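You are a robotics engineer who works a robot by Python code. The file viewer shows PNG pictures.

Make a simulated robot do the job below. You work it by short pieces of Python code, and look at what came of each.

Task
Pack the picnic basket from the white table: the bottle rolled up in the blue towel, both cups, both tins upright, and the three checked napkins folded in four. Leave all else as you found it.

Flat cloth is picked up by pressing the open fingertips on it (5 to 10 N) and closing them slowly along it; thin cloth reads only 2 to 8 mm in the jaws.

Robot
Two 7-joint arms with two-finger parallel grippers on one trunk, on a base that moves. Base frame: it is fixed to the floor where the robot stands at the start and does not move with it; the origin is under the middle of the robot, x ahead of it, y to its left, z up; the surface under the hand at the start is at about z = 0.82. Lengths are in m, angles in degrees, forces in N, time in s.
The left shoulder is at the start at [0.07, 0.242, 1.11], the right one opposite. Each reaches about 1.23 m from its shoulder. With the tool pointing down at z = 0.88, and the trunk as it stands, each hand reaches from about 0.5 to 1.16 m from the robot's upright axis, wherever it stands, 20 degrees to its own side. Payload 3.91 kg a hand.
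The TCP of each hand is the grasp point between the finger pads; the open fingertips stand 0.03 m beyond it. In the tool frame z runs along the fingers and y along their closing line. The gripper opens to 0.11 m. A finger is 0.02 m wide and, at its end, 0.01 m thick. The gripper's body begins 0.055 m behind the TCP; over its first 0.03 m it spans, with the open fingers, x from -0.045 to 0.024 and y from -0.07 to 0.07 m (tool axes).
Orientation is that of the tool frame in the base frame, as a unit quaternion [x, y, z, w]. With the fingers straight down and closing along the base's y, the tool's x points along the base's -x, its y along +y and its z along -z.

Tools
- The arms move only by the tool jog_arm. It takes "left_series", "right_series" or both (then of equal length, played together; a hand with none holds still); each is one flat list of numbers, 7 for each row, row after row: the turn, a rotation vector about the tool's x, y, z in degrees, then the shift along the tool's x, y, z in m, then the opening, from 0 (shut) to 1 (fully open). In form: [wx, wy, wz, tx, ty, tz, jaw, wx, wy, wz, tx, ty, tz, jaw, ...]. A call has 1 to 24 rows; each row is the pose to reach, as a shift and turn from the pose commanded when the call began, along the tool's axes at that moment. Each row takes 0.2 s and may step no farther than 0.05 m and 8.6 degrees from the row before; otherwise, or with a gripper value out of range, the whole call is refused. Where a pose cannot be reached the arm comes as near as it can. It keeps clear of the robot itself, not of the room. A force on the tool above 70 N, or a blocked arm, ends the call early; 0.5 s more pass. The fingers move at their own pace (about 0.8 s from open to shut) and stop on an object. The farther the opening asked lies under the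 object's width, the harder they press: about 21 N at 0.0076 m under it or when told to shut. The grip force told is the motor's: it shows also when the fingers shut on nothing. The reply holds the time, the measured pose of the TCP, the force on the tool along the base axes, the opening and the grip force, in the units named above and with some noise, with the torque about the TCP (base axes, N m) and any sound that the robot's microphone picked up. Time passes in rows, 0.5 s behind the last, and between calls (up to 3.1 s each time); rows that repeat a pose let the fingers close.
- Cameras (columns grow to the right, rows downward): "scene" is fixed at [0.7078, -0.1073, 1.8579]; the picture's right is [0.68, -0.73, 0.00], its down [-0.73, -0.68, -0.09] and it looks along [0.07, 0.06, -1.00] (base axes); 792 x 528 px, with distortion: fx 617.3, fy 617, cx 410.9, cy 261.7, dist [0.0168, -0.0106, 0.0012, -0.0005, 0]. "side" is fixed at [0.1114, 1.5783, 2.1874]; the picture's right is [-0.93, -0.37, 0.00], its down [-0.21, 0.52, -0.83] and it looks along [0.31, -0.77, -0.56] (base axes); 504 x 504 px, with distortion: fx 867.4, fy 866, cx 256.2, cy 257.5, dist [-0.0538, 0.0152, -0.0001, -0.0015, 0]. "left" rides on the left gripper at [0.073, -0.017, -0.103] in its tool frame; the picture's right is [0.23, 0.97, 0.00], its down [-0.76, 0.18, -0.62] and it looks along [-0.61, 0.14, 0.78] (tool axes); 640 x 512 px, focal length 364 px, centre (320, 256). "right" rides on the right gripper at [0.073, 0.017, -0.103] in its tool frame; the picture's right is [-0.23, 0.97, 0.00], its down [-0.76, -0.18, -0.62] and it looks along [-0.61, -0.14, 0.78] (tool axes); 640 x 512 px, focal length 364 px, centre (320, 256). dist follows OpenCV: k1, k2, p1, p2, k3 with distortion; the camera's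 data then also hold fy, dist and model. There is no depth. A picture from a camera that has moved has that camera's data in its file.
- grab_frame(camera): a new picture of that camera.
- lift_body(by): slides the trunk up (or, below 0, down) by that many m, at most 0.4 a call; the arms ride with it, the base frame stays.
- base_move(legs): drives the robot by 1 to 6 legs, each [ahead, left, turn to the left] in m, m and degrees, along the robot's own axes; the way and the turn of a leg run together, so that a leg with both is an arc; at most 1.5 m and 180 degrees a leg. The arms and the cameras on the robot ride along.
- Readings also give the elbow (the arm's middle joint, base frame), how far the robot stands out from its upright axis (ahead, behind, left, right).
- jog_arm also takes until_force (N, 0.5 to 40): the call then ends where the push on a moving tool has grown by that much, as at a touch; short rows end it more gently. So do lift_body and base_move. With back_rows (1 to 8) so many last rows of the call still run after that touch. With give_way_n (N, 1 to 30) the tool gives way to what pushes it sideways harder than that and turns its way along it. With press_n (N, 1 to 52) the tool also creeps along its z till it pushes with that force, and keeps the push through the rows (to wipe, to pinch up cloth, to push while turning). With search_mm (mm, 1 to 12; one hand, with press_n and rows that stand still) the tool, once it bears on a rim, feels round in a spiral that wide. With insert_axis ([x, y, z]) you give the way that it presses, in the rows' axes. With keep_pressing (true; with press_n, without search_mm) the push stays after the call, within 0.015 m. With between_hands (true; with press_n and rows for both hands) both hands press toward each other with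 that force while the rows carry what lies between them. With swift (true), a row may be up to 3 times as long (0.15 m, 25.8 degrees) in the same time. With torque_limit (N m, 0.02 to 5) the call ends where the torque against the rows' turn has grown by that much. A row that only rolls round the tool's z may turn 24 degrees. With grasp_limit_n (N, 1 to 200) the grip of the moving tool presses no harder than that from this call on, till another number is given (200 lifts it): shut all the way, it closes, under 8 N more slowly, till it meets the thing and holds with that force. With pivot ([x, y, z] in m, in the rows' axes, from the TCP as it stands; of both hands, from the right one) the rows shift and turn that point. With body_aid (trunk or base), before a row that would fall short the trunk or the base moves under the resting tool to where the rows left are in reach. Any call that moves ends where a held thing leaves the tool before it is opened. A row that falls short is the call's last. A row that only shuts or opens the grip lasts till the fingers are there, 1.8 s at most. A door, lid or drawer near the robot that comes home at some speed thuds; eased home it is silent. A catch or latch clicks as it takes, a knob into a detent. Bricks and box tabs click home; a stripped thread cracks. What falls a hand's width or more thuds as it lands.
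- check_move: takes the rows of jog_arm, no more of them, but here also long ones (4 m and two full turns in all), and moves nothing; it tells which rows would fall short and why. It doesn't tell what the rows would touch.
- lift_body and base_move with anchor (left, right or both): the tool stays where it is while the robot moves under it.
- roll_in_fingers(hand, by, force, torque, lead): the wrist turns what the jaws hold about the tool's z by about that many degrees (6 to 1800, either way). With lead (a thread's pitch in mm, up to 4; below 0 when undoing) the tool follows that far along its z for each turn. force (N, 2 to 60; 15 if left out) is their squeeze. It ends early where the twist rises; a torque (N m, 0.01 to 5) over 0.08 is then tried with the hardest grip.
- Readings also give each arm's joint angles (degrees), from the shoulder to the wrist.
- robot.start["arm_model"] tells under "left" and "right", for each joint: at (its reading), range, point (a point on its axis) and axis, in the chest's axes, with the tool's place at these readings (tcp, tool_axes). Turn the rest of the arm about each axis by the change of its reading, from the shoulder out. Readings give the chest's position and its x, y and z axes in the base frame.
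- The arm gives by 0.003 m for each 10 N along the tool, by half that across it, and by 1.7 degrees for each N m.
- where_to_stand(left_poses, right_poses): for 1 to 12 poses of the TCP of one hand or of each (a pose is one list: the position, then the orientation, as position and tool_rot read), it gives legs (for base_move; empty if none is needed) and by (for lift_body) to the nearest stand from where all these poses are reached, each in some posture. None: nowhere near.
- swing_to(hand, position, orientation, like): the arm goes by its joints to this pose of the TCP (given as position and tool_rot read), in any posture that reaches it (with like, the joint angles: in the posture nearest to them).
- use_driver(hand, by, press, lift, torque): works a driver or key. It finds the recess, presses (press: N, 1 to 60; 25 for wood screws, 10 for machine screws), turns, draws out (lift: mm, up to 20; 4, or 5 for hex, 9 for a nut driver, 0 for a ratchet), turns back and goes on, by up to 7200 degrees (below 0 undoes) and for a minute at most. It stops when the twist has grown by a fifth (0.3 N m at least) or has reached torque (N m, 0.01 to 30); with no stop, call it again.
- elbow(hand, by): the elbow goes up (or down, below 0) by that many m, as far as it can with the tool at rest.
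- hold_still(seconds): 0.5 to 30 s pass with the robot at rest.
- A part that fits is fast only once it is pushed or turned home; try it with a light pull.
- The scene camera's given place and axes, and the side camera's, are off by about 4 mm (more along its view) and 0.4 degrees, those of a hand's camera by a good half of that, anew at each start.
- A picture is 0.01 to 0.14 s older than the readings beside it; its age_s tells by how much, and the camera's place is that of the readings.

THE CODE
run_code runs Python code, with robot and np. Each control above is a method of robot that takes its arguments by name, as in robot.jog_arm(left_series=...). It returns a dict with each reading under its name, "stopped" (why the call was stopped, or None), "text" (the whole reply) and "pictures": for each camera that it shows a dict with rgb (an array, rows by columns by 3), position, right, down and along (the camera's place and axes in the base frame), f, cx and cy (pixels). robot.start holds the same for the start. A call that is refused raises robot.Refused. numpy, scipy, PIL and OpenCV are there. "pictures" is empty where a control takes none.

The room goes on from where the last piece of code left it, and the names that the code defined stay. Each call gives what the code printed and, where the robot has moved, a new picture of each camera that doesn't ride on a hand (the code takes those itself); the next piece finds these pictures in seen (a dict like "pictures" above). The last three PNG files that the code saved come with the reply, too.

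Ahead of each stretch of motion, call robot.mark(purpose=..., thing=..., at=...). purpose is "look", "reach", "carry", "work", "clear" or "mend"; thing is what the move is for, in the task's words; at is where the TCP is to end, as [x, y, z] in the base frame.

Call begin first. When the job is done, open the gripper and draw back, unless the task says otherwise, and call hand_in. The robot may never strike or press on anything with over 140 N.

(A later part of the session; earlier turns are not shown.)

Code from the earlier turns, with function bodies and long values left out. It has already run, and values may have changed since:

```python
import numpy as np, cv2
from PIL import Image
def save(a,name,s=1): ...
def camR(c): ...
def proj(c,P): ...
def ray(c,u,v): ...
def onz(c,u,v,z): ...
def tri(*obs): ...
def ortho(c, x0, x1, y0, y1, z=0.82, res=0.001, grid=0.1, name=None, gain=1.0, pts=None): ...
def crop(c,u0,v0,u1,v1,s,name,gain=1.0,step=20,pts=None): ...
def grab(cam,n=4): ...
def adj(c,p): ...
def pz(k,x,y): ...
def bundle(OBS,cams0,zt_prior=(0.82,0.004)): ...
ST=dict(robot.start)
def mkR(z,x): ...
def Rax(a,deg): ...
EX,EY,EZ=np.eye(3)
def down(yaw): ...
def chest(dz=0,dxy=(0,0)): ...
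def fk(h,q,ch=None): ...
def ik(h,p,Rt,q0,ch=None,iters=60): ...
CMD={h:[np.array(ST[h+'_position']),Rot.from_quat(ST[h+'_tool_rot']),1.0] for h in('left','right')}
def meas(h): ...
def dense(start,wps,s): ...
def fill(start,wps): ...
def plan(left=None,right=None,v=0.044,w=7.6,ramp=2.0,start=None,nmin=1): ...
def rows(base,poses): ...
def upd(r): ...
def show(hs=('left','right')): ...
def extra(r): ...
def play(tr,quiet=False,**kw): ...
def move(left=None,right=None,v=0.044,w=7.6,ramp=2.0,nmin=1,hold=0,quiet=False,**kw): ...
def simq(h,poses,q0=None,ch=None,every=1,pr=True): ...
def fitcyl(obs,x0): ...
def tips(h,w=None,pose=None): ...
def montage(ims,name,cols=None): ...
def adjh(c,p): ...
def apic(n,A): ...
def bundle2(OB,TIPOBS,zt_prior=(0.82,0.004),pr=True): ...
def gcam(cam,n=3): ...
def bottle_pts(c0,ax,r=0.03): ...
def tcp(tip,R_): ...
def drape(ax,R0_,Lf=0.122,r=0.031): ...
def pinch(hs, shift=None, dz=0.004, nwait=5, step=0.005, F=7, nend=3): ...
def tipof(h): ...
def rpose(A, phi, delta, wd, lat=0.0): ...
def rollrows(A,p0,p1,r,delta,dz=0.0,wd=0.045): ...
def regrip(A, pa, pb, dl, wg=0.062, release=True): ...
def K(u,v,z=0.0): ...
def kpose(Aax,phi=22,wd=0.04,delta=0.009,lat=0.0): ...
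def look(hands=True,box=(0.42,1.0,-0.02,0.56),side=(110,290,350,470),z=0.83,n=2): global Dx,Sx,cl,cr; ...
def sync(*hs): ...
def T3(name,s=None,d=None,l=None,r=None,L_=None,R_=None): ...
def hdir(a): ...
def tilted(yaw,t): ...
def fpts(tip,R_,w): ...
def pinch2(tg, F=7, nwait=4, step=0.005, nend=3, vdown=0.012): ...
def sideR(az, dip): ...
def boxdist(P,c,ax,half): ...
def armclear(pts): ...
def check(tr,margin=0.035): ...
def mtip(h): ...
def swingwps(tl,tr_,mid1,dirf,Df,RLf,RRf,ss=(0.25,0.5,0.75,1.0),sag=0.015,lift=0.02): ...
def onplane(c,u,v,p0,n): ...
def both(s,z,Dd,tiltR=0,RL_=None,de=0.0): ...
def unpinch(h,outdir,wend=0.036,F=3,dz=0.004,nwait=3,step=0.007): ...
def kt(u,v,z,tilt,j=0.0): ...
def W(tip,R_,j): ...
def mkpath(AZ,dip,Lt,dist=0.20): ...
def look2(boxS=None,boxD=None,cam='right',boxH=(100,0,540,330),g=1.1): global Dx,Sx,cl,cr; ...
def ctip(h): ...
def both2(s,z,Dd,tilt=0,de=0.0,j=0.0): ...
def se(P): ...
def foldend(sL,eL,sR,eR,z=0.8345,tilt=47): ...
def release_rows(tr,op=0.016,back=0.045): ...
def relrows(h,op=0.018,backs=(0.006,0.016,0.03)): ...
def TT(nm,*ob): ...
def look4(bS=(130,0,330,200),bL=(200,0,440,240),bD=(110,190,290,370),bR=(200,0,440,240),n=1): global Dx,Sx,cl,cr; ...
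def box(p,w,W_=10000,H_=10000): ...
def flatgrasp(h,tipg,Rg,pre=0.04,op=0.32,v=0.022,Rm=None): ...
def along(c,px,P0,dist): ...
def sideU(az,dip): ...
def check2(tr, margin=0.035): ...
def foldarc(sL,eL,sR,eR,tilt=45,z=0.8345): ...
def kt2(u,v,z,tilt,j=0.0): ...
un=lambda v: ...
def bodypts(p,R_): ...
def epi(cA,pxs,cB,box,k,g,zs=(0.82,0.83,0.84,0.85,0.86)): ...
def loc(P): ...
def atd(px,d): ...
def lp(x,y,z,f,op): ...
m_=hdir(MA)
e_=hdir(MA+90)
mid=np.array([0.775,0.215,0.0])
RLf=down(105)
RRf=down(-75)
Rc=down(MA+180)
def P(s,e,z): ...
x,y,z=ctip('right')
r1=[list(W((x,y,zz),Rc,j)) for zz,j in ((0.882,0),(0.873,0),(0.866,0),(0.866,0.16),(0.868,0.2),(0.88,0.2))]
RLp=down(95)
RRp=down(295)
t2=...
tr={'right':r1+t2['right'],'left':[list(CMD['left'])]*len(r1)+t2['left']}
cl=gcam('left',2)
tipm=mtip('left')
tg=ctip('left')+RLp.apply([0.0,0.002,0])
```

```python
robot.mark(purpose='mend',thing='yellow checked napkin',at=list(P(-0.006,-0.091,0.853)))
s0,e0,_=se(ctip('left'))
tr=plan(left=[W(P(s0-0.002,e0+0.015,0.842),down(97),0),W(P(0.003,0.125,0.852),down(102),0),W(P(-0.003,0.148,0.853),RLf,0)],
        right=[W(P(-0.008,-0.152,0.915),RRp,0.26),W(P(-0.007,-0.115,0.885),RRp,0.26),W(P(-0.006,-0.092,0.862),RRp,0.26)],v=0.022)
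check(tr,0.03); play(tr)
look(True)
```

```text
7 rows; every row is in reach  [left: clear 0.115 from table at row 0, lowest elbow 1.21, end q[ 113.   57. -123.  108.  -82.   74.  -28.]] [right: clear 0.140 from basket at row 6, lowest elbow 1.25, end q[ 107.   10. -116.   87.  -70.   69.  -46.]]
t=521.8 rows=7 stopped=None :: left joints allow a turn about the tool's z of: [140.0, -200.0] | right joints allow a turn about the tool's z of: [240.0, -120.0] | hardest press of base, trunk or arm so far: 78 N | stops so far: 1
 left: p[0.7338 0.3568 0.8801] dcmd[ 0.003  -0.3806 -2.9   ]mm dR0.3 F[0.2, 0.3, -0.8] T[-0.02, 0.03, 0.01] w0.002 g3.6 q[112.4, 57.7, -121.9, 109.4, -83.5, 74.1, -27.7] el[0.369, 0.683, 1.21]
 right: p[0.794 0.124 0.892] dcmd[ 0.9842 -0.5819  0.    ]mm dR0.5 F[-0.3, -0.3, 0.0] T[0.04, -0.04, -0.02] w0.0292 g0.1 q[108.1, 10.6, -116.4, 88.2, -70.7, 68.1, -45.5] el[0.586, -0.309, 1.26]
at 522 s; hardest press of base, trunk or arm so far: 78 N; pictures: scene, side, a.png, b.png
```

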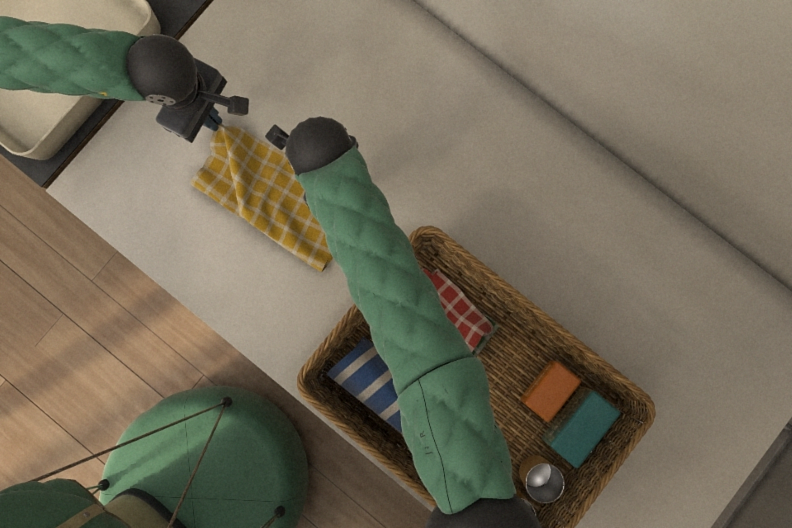

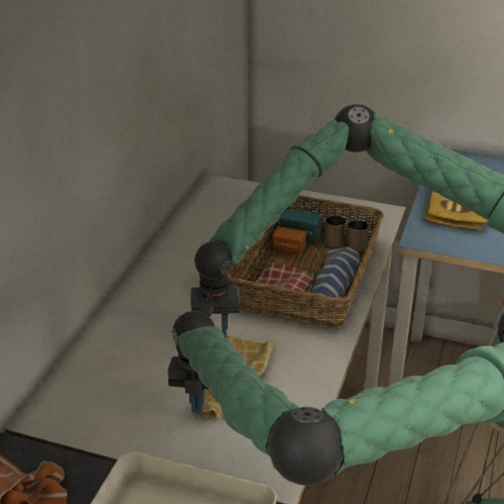

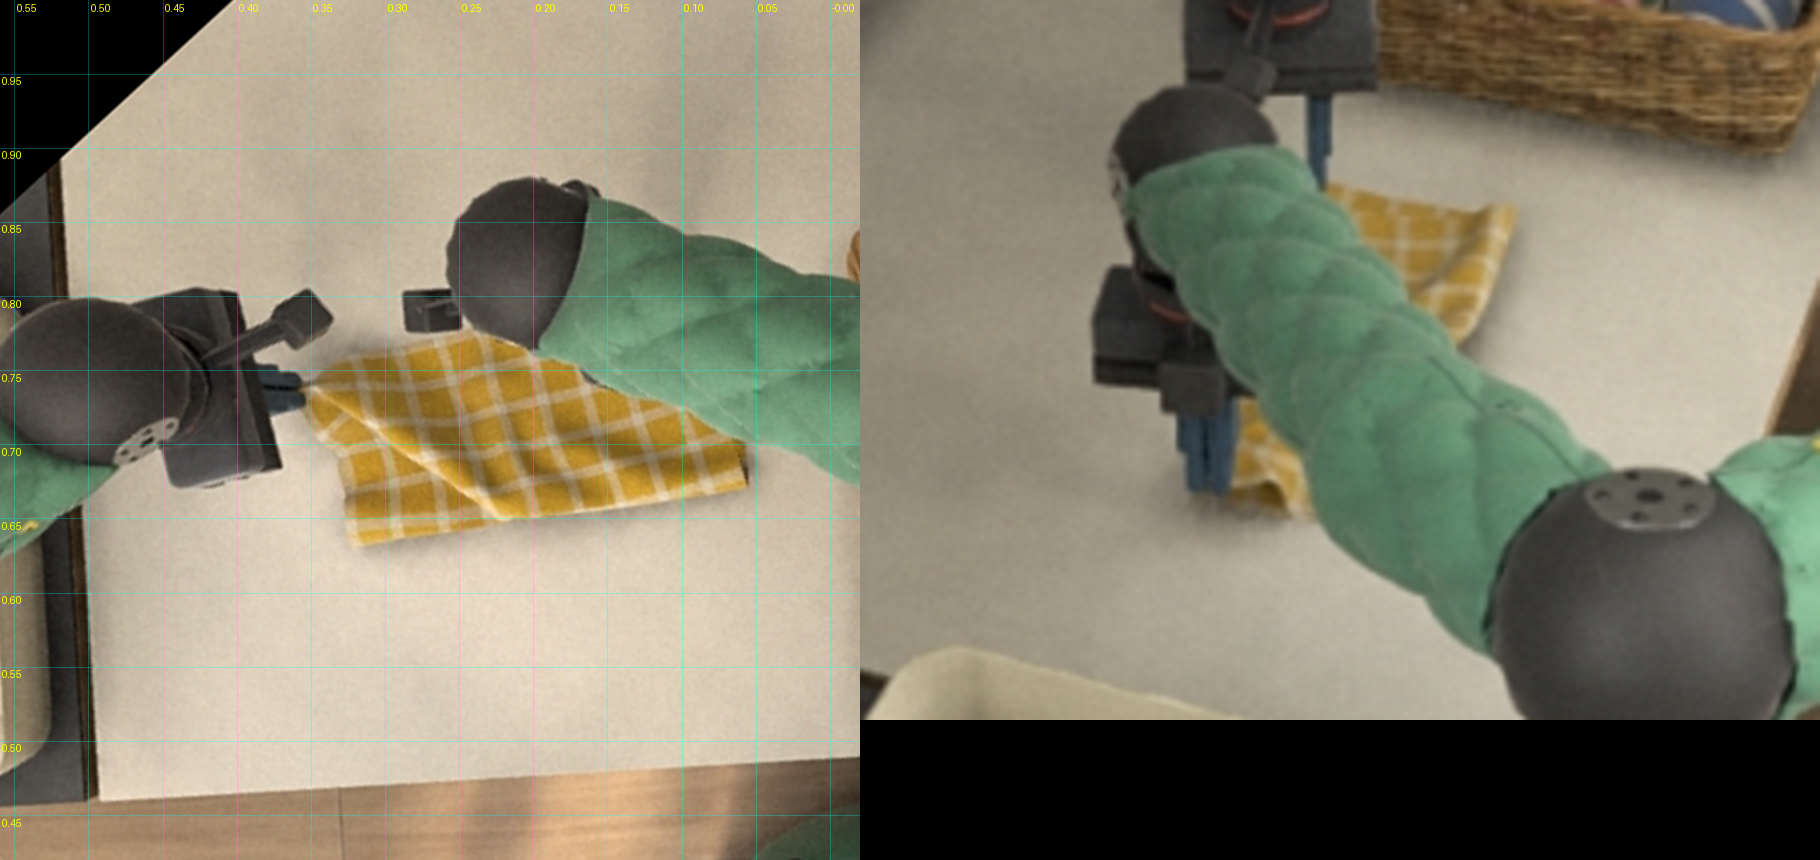

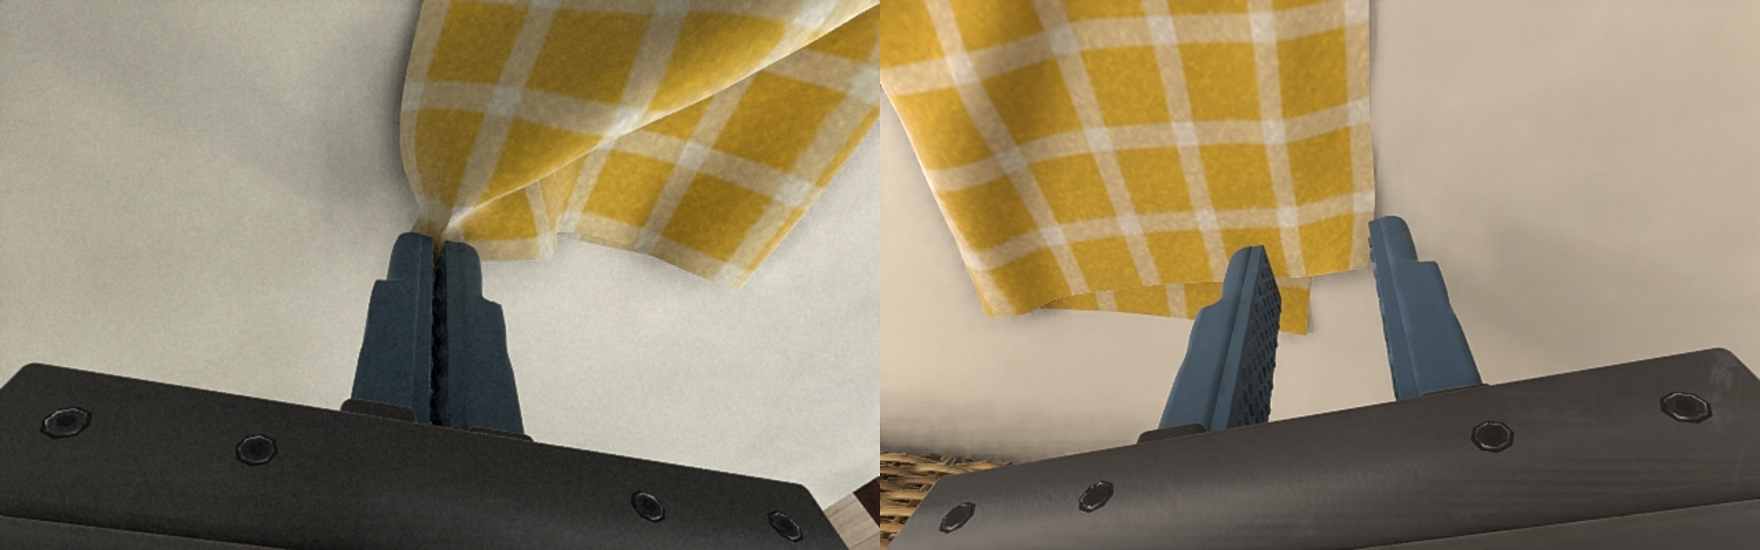

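```python
cr=gcam('right',2)
Rm_=meas('right')[1]; tipm=mtip('right')
crop(cr,240,110,390,260,6,None,1.1,step=10).save('a.png')
for z in (0.8225,0.828):
  for nm,px in (('corner',(355,196)),('edge b',(358,130)),('edge c',(356,10)),('side b',(303,202)),('lower corner',(310.5,243)),('lower edge',(313,205))):
    Q=onz(cr,*px,z); print(z,nm,loc(Q),se(Q))
for nm,px in (('outer pad front',(355,161)),('inner pad front',(278,179))):
    print(nm,loc(onz(cr,*px,tipm[2])))
```

```text
0.8225 corner [-0.0283  0.0121  0.0395] [ 0.0121 -0.1182  0.8225]
0.8225 edge b [0.0066 0.0196 0.0396] [ 0.0131 -0.0825  0.8225]
0.8225 edge c [0.0541 0.0266 0.0398] [ 0.0115 -0.0345  0.8225]
0.8225 side b [-0.0255 -0.0162  0.0393] [-0.0162 -0.1205  0.8225]
0.8225 lower corner [-0.0534 -0.019   0.0392] [-0.0139 -0.1485  0.8225]
0.8225 lower edge [-0.0286 -0.0113  0.0394] [-0.0109 -0.1227  0.8225]
0.828 corner [-0.0252  0.0122  0.034 ] [ 0.0117 -0.1151  0.828 ]
0.828 edge b [0.0087 0.0194 0.0341] [ 0.0126 -0.0805  0.828 ]
0.828 edge c [0.0546 0.0263 0.0343] [ 0.0111 -0.0341  0.828 ]
0.828 side b [-0.0224 -0.0152  0.0339] [-0.0158 -0.1173  0.828 ]
0.828 lower corner [-0.0495 -0.0179  0.0338] [-0.0135 -0.1445  0.828 ]
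0.828 lower edge [-0.0254 -0.0105  0.0339] [-0.0106 -0.1194  0.828 ]
outer pad front [0.0095 0.0156 0.0001]
inner pad front [ 0.0091 -0.016  -0.0001]
at 522 s; hardest press of base, trunk or arm so far: 78 N; pictures: a.png
```

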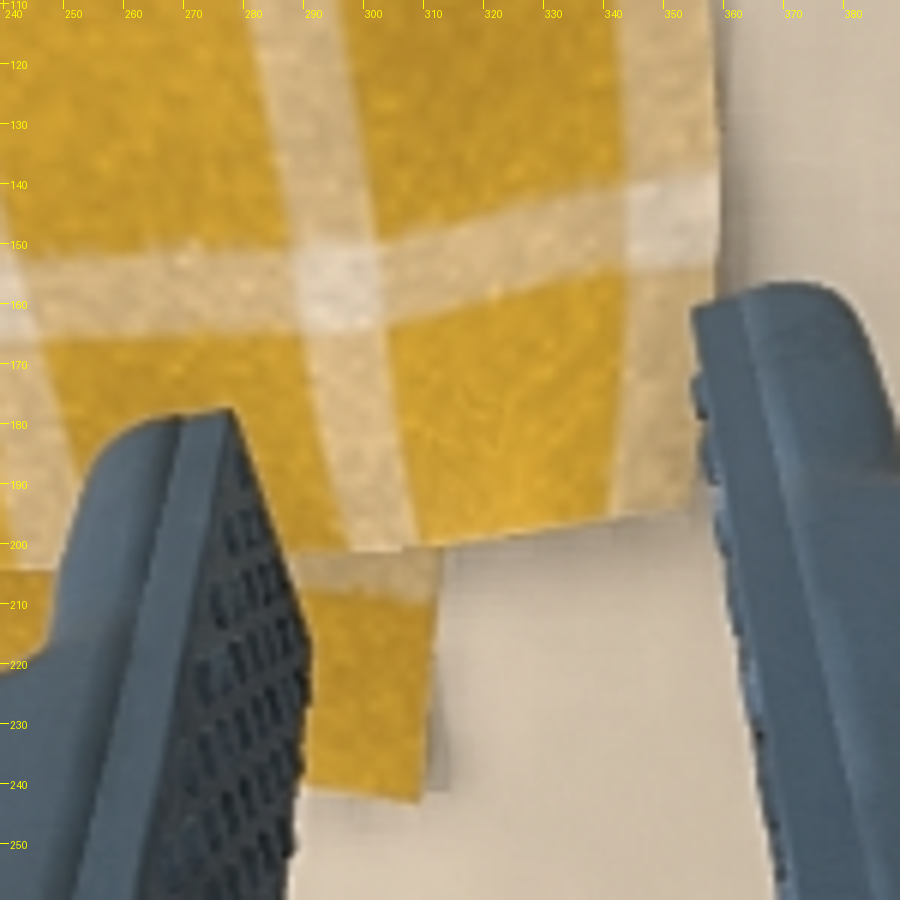

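```python
tg=P(-0.006,-0.104,0.8232)+(ctip('right')-mtip('right'))*[1,1,0]
robot.mark(purpose='mend',thing='yellow checked napkin',at=list(tcp(tg,RRf)))
tr=plan(right=[W(tg+EZ*0.014,RRf,0.235),W(tg+EZ*0.005,RRf,0.235)],v=0.016,ramp=1); check(tr,0.03); play(tr,quiet=True)
r=pinch(('right',),{'right':-m_*0.011},dz=0.002,nwait=4,step=0.005,F=7,nend=3)
CMD['right'][1]=RRf; CMD['right'][2]=0.0
look(True)
```

```text
4 rows; every row is in reach  [right: clear 0.108 from basket at row 3, lowest elbow 1.24, end q[ 106.   10. -119.   87.  -71.   66.  -37.]]
t=525.2 rows=10 stopped=None :: right joints allow a turn about the tool's z of: [220.0, -140.0] | hardest press of base, trunk or arm so far: 78 N | stops so far: 1
 right: p[0.7856 0.1113 0.8519] dcmd[0. 0. 0.]mm dR0.0 F[0.7, 0.1, 7.2] T[-0.08, -0.06, -0.01] w0.0017 g0.8 q[106.7, 11.2, -118.7, 90.1, -72.8, 64.9, -34.3] el[0.589, -0.316, 1.245]
at 525 s; hardest press of base, trunk or arm so far: 78 N; pictures: scene, side, a.png, b.png
```

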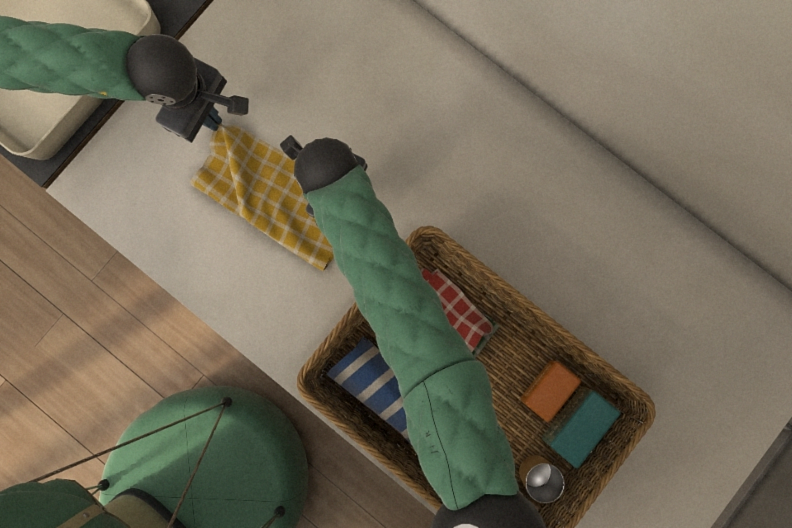

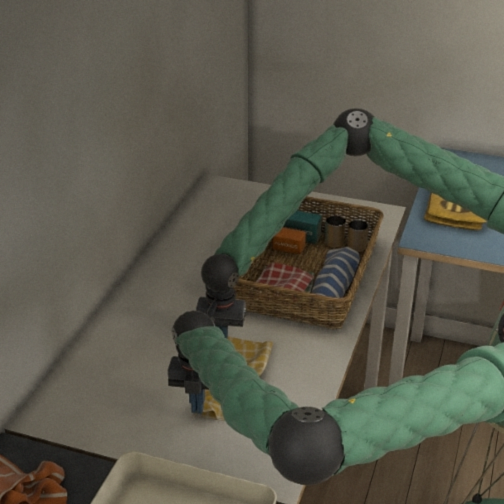

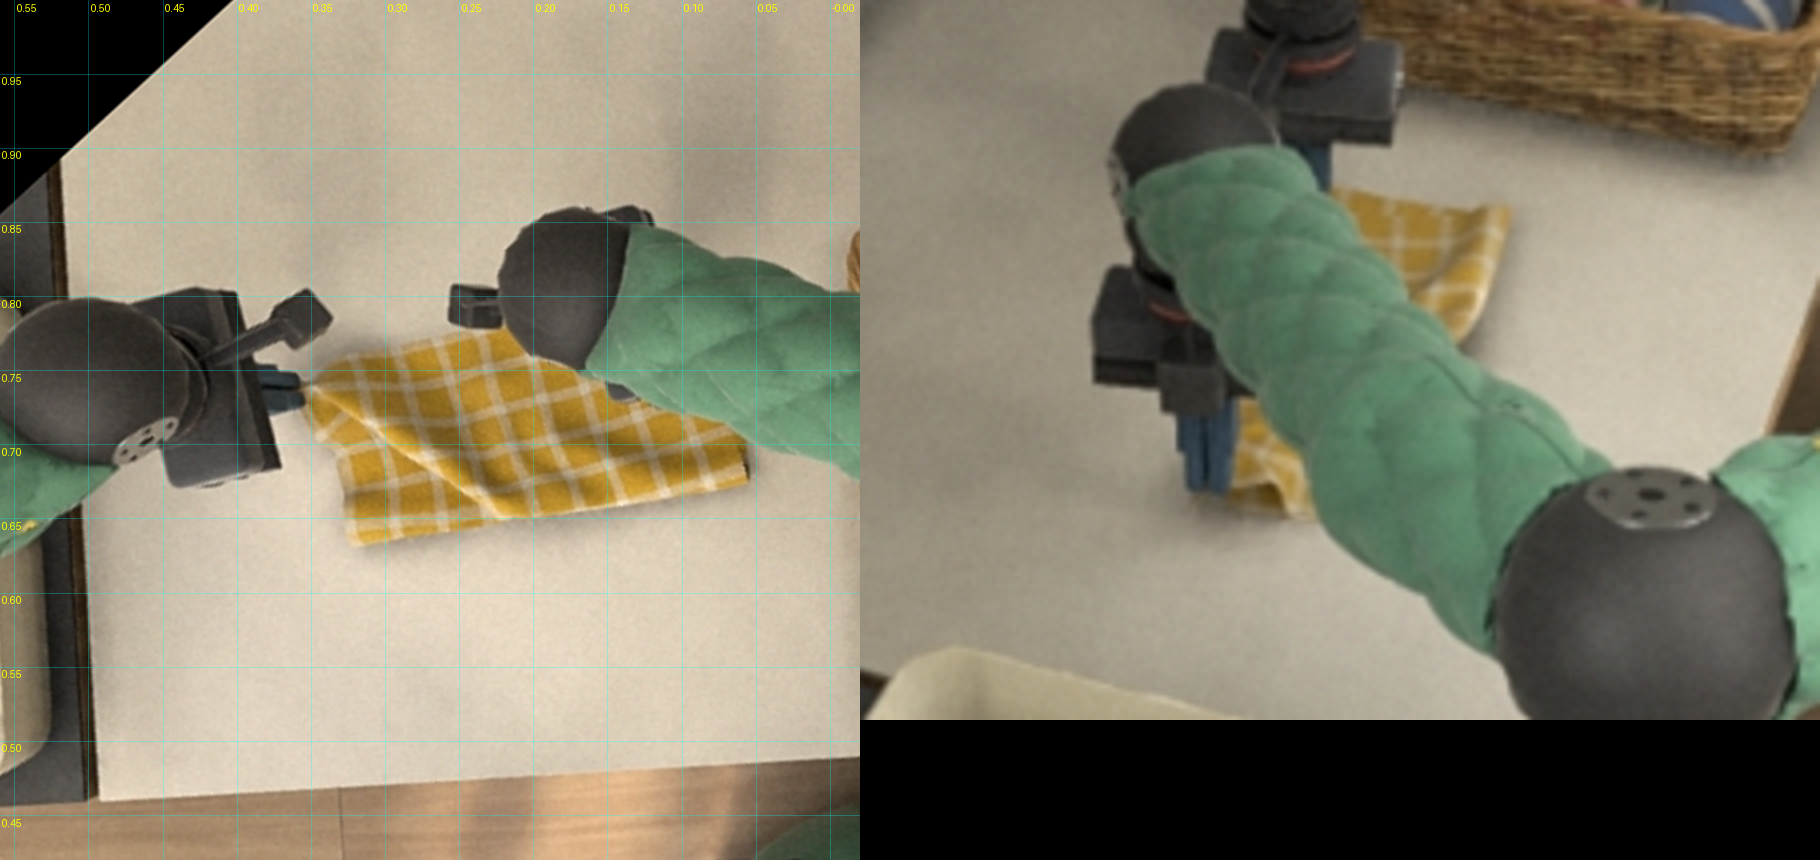

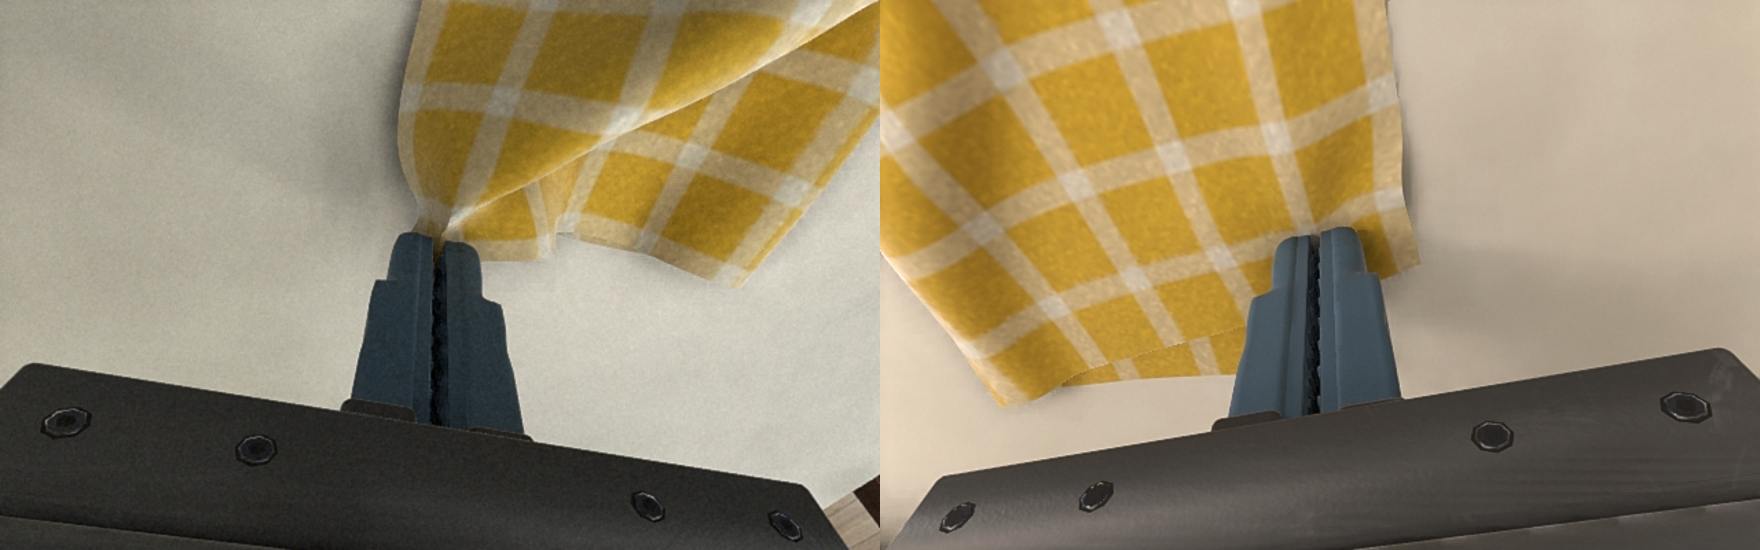

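```python
s0,e0,_=se(ctip('right'))
tr=plan(right=[W(P(s0,e0,0.853),RRf,0)],v=0.012,ramp=1); check(tr,0.03); play(tr)
look(True)
```

```text
4 rows; every row is in reach  [right: clear 0.107 from basket at row 0, lowest elbow 1.24, end q[ 108.   11. -118.   89.  -71.   67.  -36.]]
t=526.4 rows=4 stopped=None :: right joints allow a turn about the tool's z of: [220.0, -140.0] | hardest press of base, trunk or arm so far: 78 N | stops so far: 1
 right: p[0.7849 0.111  0.8797] dcmd[-0.6981 -0.3098 -3.3   ]mm dR0.5 F[-0.6, 0.0, -0.5] T[-0.01, -0.07, -0.02] w0.0 g16.6 q[108.1, 11.8, -117.4, 90.5, -71.6, 66.7, -34.7] el[0.585, -0.321, 1.259]
at 526 s; hardest press of base, trunk or arm so far: 78 N; pictures: scene, side, a.png, b.png
```

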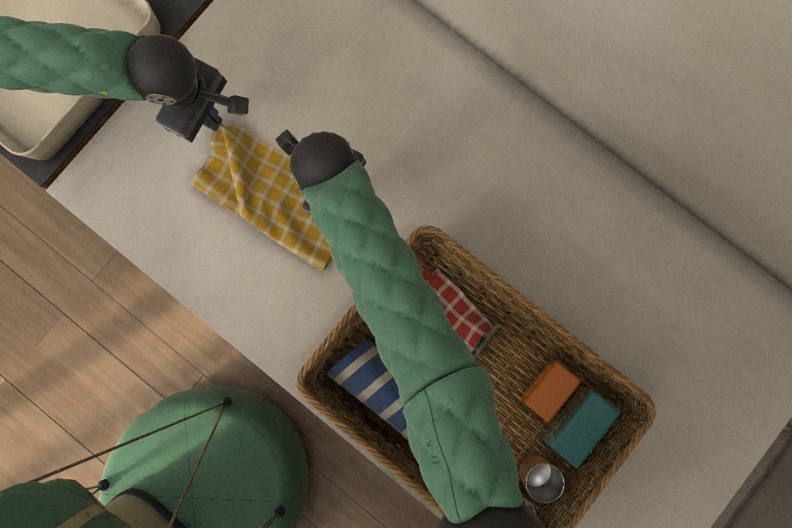

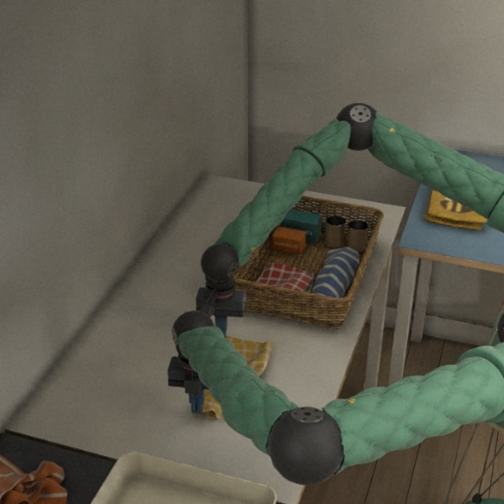

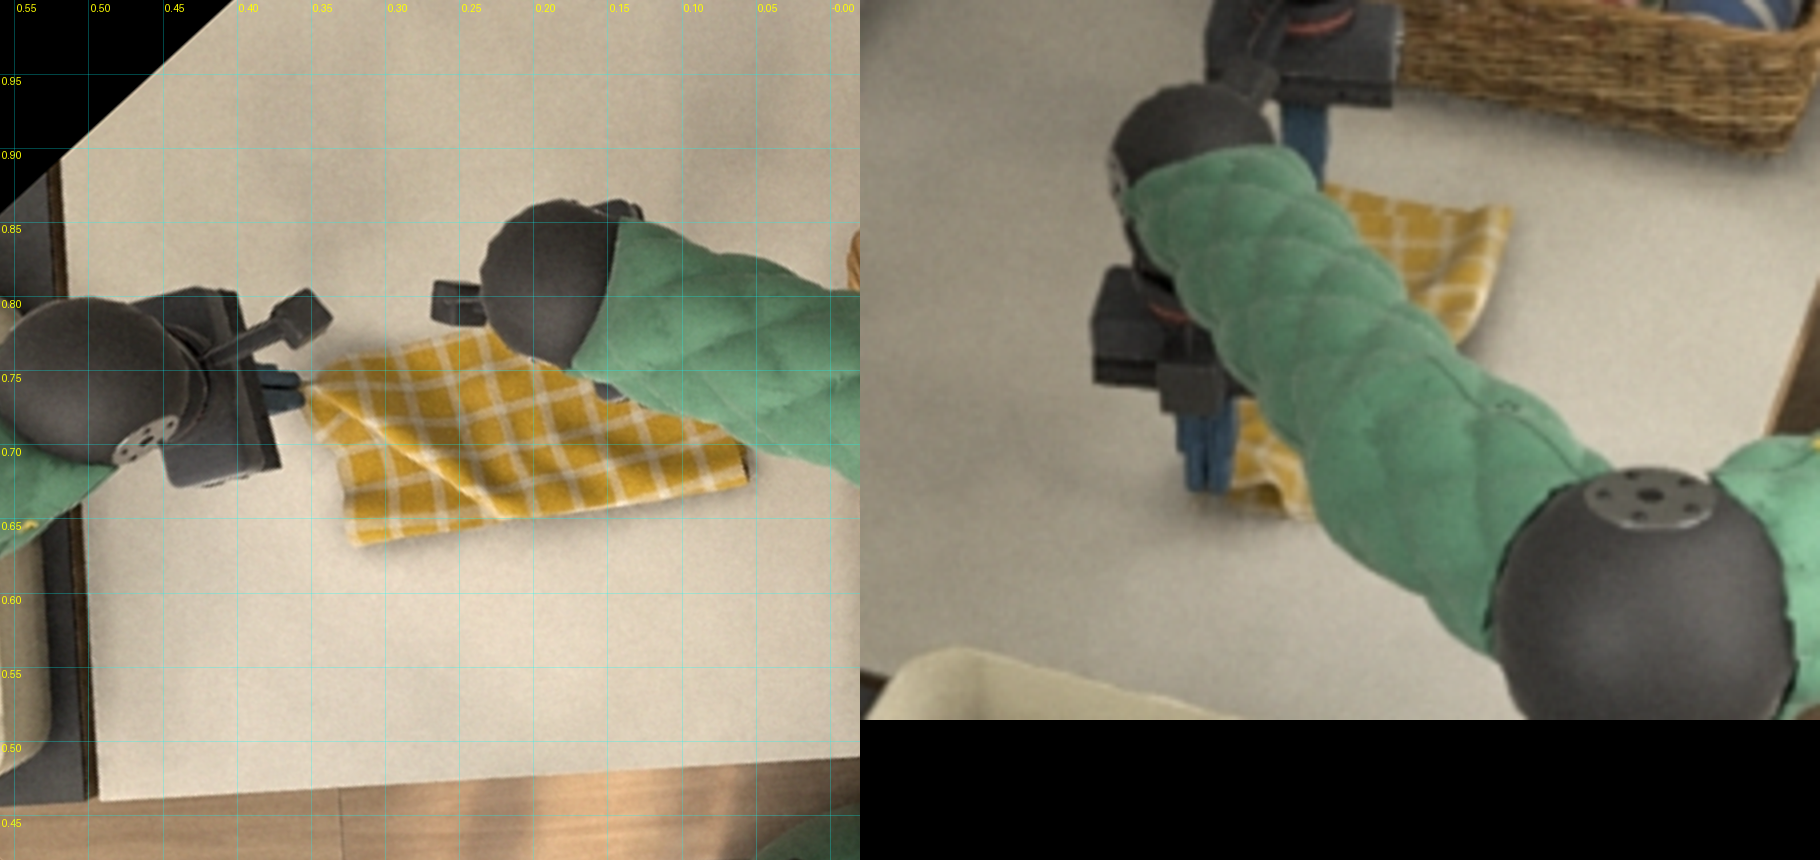

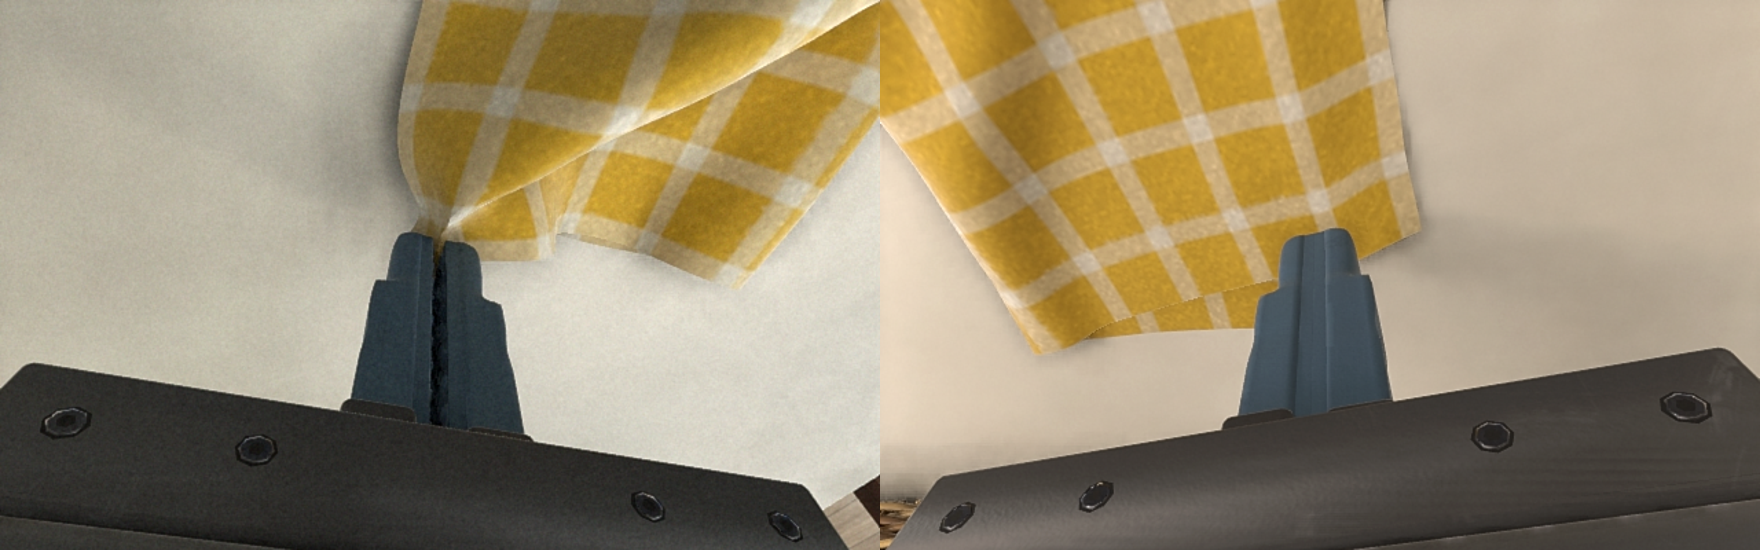

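```python
cr=gcam('right',1)
for px in ((392,168),(380,100),(348,188)): print(se(onz(cr,*px,0.824)))
sync('right')
robot.mark(purpose='mend',thing='yellow checked napkin',at=list(P(0.03,-0.106,0.852)))
tr=plan(right=[W(P(0.002,-0.104,0.835),RRf,0),W(P(0.003,-0.104,0.8265),RRf,0)],v=0.016,ramp=1); check(tr,0.03); play(tr,quiet=True)
p=CMD['right'][0]-EZ*0.002
tr={'right':[[p,RRf,0.0]]*3+[[p+m_*d-e_*d*0.1,RRf,0.0] for d in (0.004,0.011,0.018,0.024,0.027)]}
play(tr,press_n=4); CMD['right'][1]=RRf
s0,e0,_=se(ctip('right')); print(s0,e0)
tr=plan(right=[W(P(s0,e0,0.836),RRf,0.0),W(P(s0-0.012,e0,0.84),RRf,0.28)],v=0.012,ramp=1); check(tr,0.03); play(tr)
cr=gcam('right',2); crop(cr,230,100,420,270,5,None,1.1,step=10).save('a.png')
```

```text
[ 0.0151 -0.1122  0.824 ]
[ 0.0132 -0.0804  0.824 ]
[-0.007 -0.118  0.824]
4 rows; every row is in reach  [right: clear 0.107 from basket at row 3, lowest elbow 1.23, end q[ 105.   10. -118.   85.  -72.   67.  -37.]]
t=529.8 rows=8 stopped=None :: right joints allow a turn about the tool's z of: [230.0, -130.0] | hardest press of base, trunk or arm so far: 78 N | stops so far: 1
 right: p[0.8317 0.12   0.8517] dcmd[0. 0. 0.]mm dR0.0 F[-1.3, -0.5, 3.1] T[0.03, -0.01, 0.0] w0.0 g16.3 q[104.3, 9.3, -117.2, 82.0, -71.8, 67.7, -39.5] el[0.597, -0.297, 1.225]
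0.0302 -0.1064
4 rows; every row is in reach  [right: clear 0.105 from basket at row 0, lowest elbow 1.22, end q[ 105.   10. -117.   83.  -71.   69.  -39.]]
t=531.2 rows=4 stopped=None :: right joints allow a turn about the tool's z of: [230.0, -130.0] | hardest press of base, trunk or arm so far: 78 N | stops so far: 1
 right: p[0.8205 0.1165 0.868 ] dcmd[ 0.3818 -0.436  -2.    ]mm dR0.4 F[-0.3, 0.2, -0.4] T[-0.03, -0.03, -0.01] w0.0309 g0.0 q[105.6, 10.3, -116.6, 84.4, -71.6, 68.2, -38.3] el[0.593, -0.306, 1.237]
at 531 s; hardest press of base, trunk or arm so far: 78 N; pictures: scene, side, a.png
```

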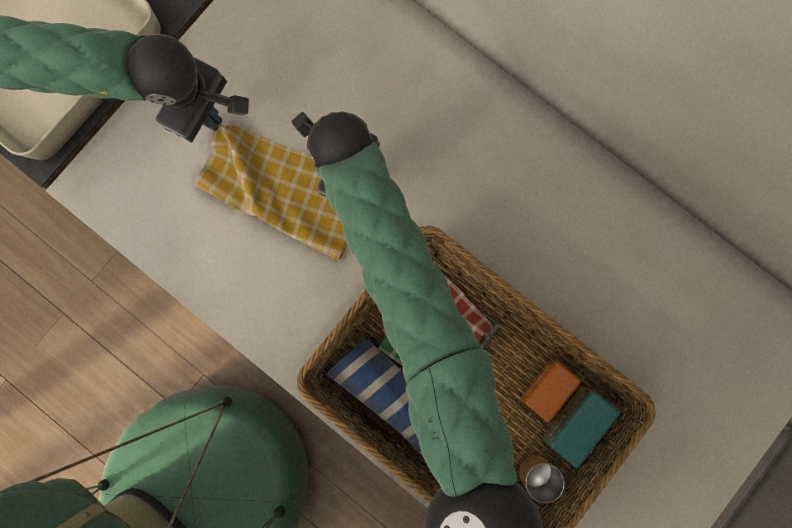

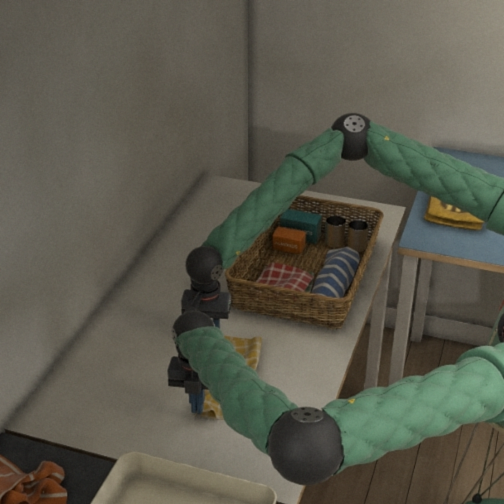

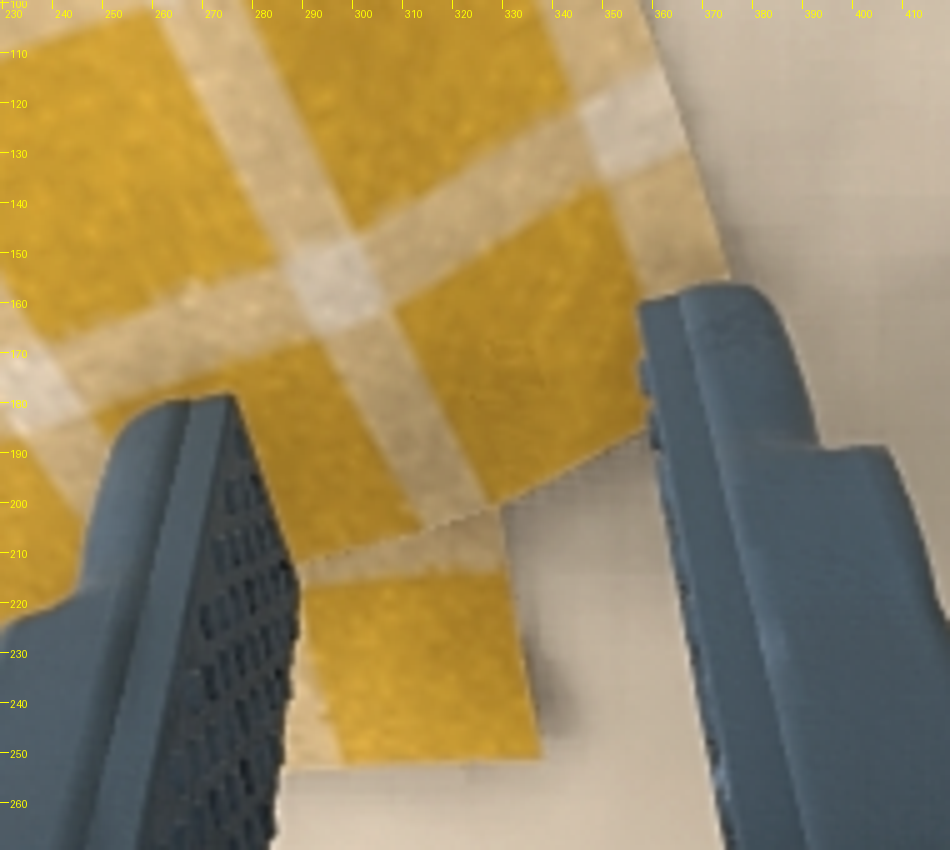

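```python
for nm,px,z in (('edge a',(375.5,156),0.828),('edge b',(357,100),0.825),('edge c',(323,5),0.823),('side a',(359,185),0.828),('side b',(329,200),0.826),('side c',(289,212),0.825),('low a',(329.5,201),0.8225),('low corner',(338,251),0.8225)):
    print(nm,se(onz(cr,*px,z)))
Image.fromarray(cr['rgb'][:330].astype(np.uint8)).resize((1600,825),Image.BICUBIC).save('a.png')
```

```text
edge a [ 0.0429 -0.1015  0.828 ]
edge b [ 0.039  -0.0787  0.825 ]
edge c [ 0.0327 -0.0464  0.823 ]
side a [ 0.0341 -0.1132  0.828 ]
side b [ 0.0196 -0.1188  0.826 ]
side c [-0.0003 -0.1216  0.825 ]
low a [ 0.0193 -0.1214  0.8225]
low corner [ 0.0176 -0.1515  0.8225]
at 531 s; hardest press of base, trunk or arm so far: 78 N; pictures: a.png
```

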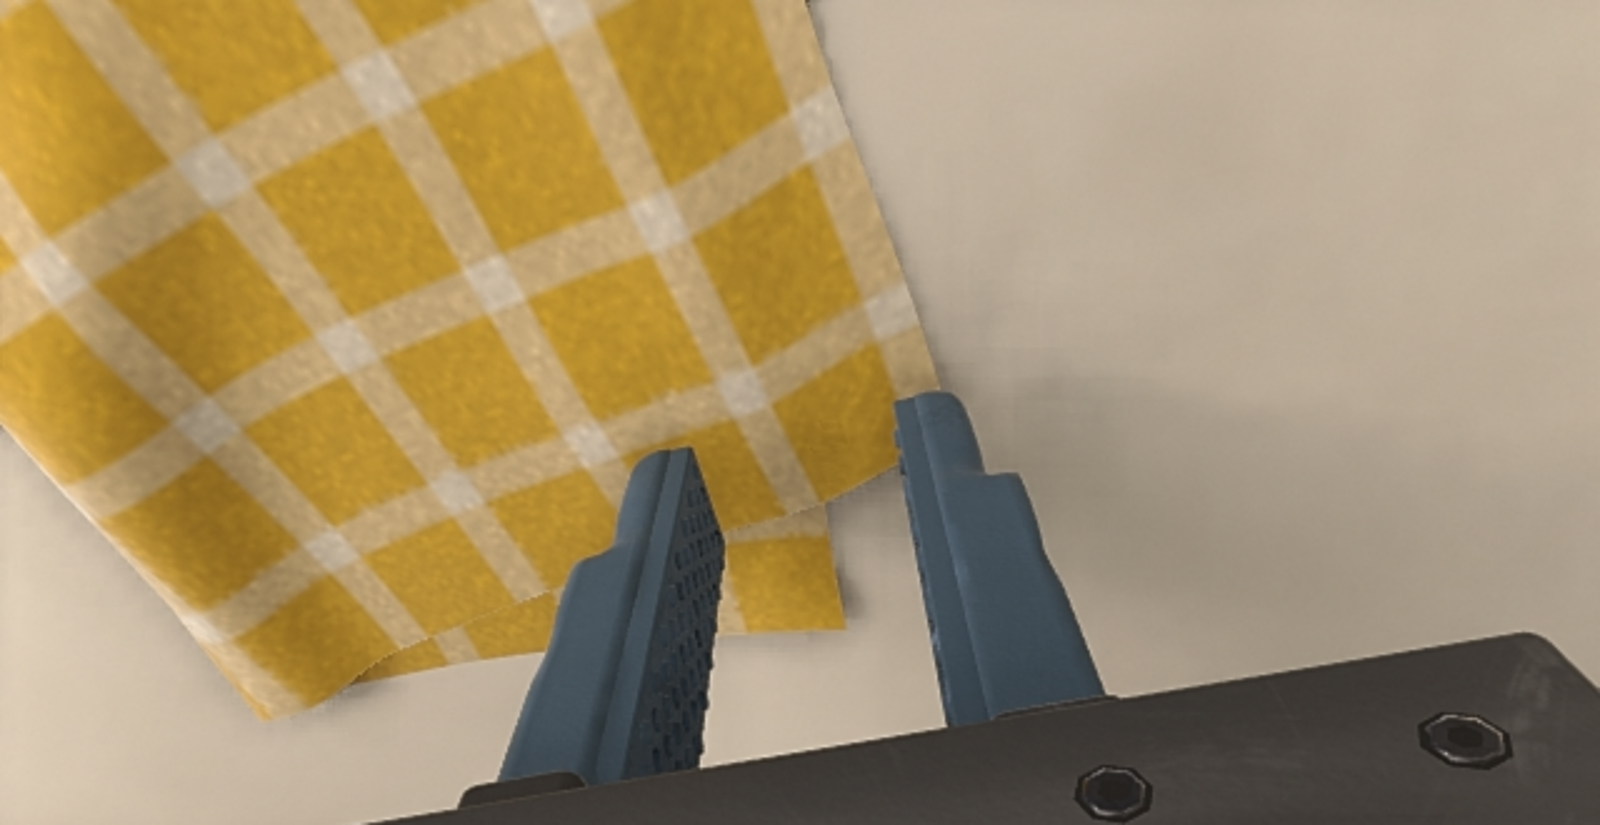

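```python
RRq=down(198)
sync('right')
tg=P(0.0355,-0.0905,0.8225)
robot.mark(purpose='mend',thing='yellow checked napkin',at=list(tcp(tg,RRq)))
tr=plan(right=[W(P(0.028,-0.099,0.852),down(243),0.28),W(tg+EZ*0.022,RRq,0.285)],v=0.02,w=8); check(tr,0.03); play(tr)
cr=gcam('right',2); crop(cr,200,60,440,270,4,None,1.1,step=10).save('a.png')
print(se(mtip('right')))
```

```text
13 rows; every row is in reach  [right: clear 0.116 from basket at row 0, lowest elbow 1.23, end q[ 110.    4. -125.   79.  -61.   63.   44.]]
t=534.3 rows=13 stopped=None :: right joints allow a turn about the tool's z of: [140.0, -220.0] | hardest press of base, trunk or arm so far: 78 N | stops so far: 1
 right: p[0.8325 0.1369 0.8741] dcmd[-0.2135  0.1282 -0.4   ]mm dR0.3 F[-0.4, 0.3, -0.5] T[-0.05, -0.04, -0.02] w0.0309 g0.1 q[111.0, 4.6, -125.0, 80.9, -61.6, 62.7, 44.8] el[0.583, -0.256, 1.282]
[ 0.0355 -0.0903  0.8441]
at 534 s; hardest press of base, trunk or arm so far: 78 N; pictures: scene, side, a.png
```

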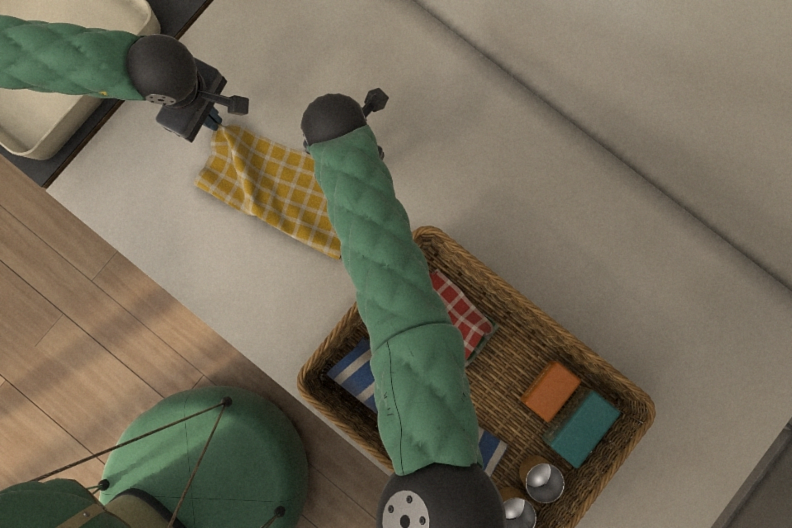

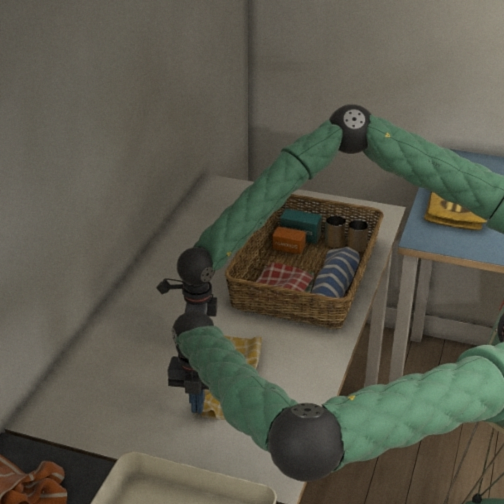

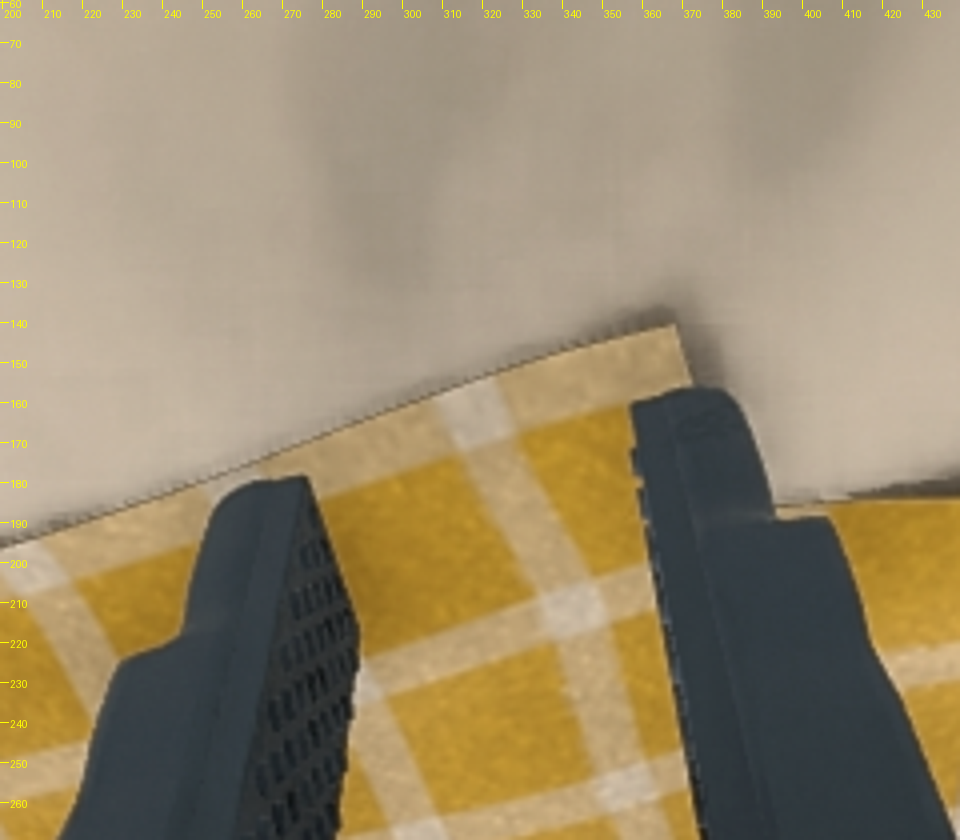

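```python
print('corner',se(onz(cr,368,140.5,0.827)),'edge',se(onz(cr,280,170,0.8225)),'lower edge',se(onz(cr,395,186,0.8225)),se(onz(cr,440,184,0.8225)))
c=se(onz(cr,368,140.5,0.827))
tg=P(0.0345,c[1]+0.0055+0.0168,0.8225); print(se(tg))
r=pinch2({'right':(tg,e_*0.009)},F=7,vdown=0.02,nwait=4)
CMD['right'][1]=RRq; CMD['right'][2]=0.0
cr=gcam('right',2); crop(cr,160,60,460,300,3,None,1.1,step=20).save('a.png')
```

```text
corner [ 0.0462 -0.1124  0.827 ] edge [ 0.0376 -0.0714  0.8225] lower edge [ 0.0201 -0.1233  0.8225] [ 0.0175 -0.1443  0.8225]
[ 0.0345 -0.0901  0.8225]
t=537.5 rows=11 stopped=None :: right joints allow a turn about the tool's z of: [140.0, -220.0] | hardest press of base, trunk or arm so far: 78 N | stops so far: 1
 right: p[0.8297 0.1452 0.8515] dcmd[0. 0. 0.]mm dR0.0 F[-0.4, -1.5, 6.6] T[-0.07, 0.03, -0.01] w0.0009 g1.2 q[110.0, 3.3, -126.1, 80.3, -61.7, 61.1, 45.4] el[0.587, -0.244, 1.271]
at 538 s; hardest press of base, trunk or arm so far: 78 N; pictures: scene, side, a.png
```

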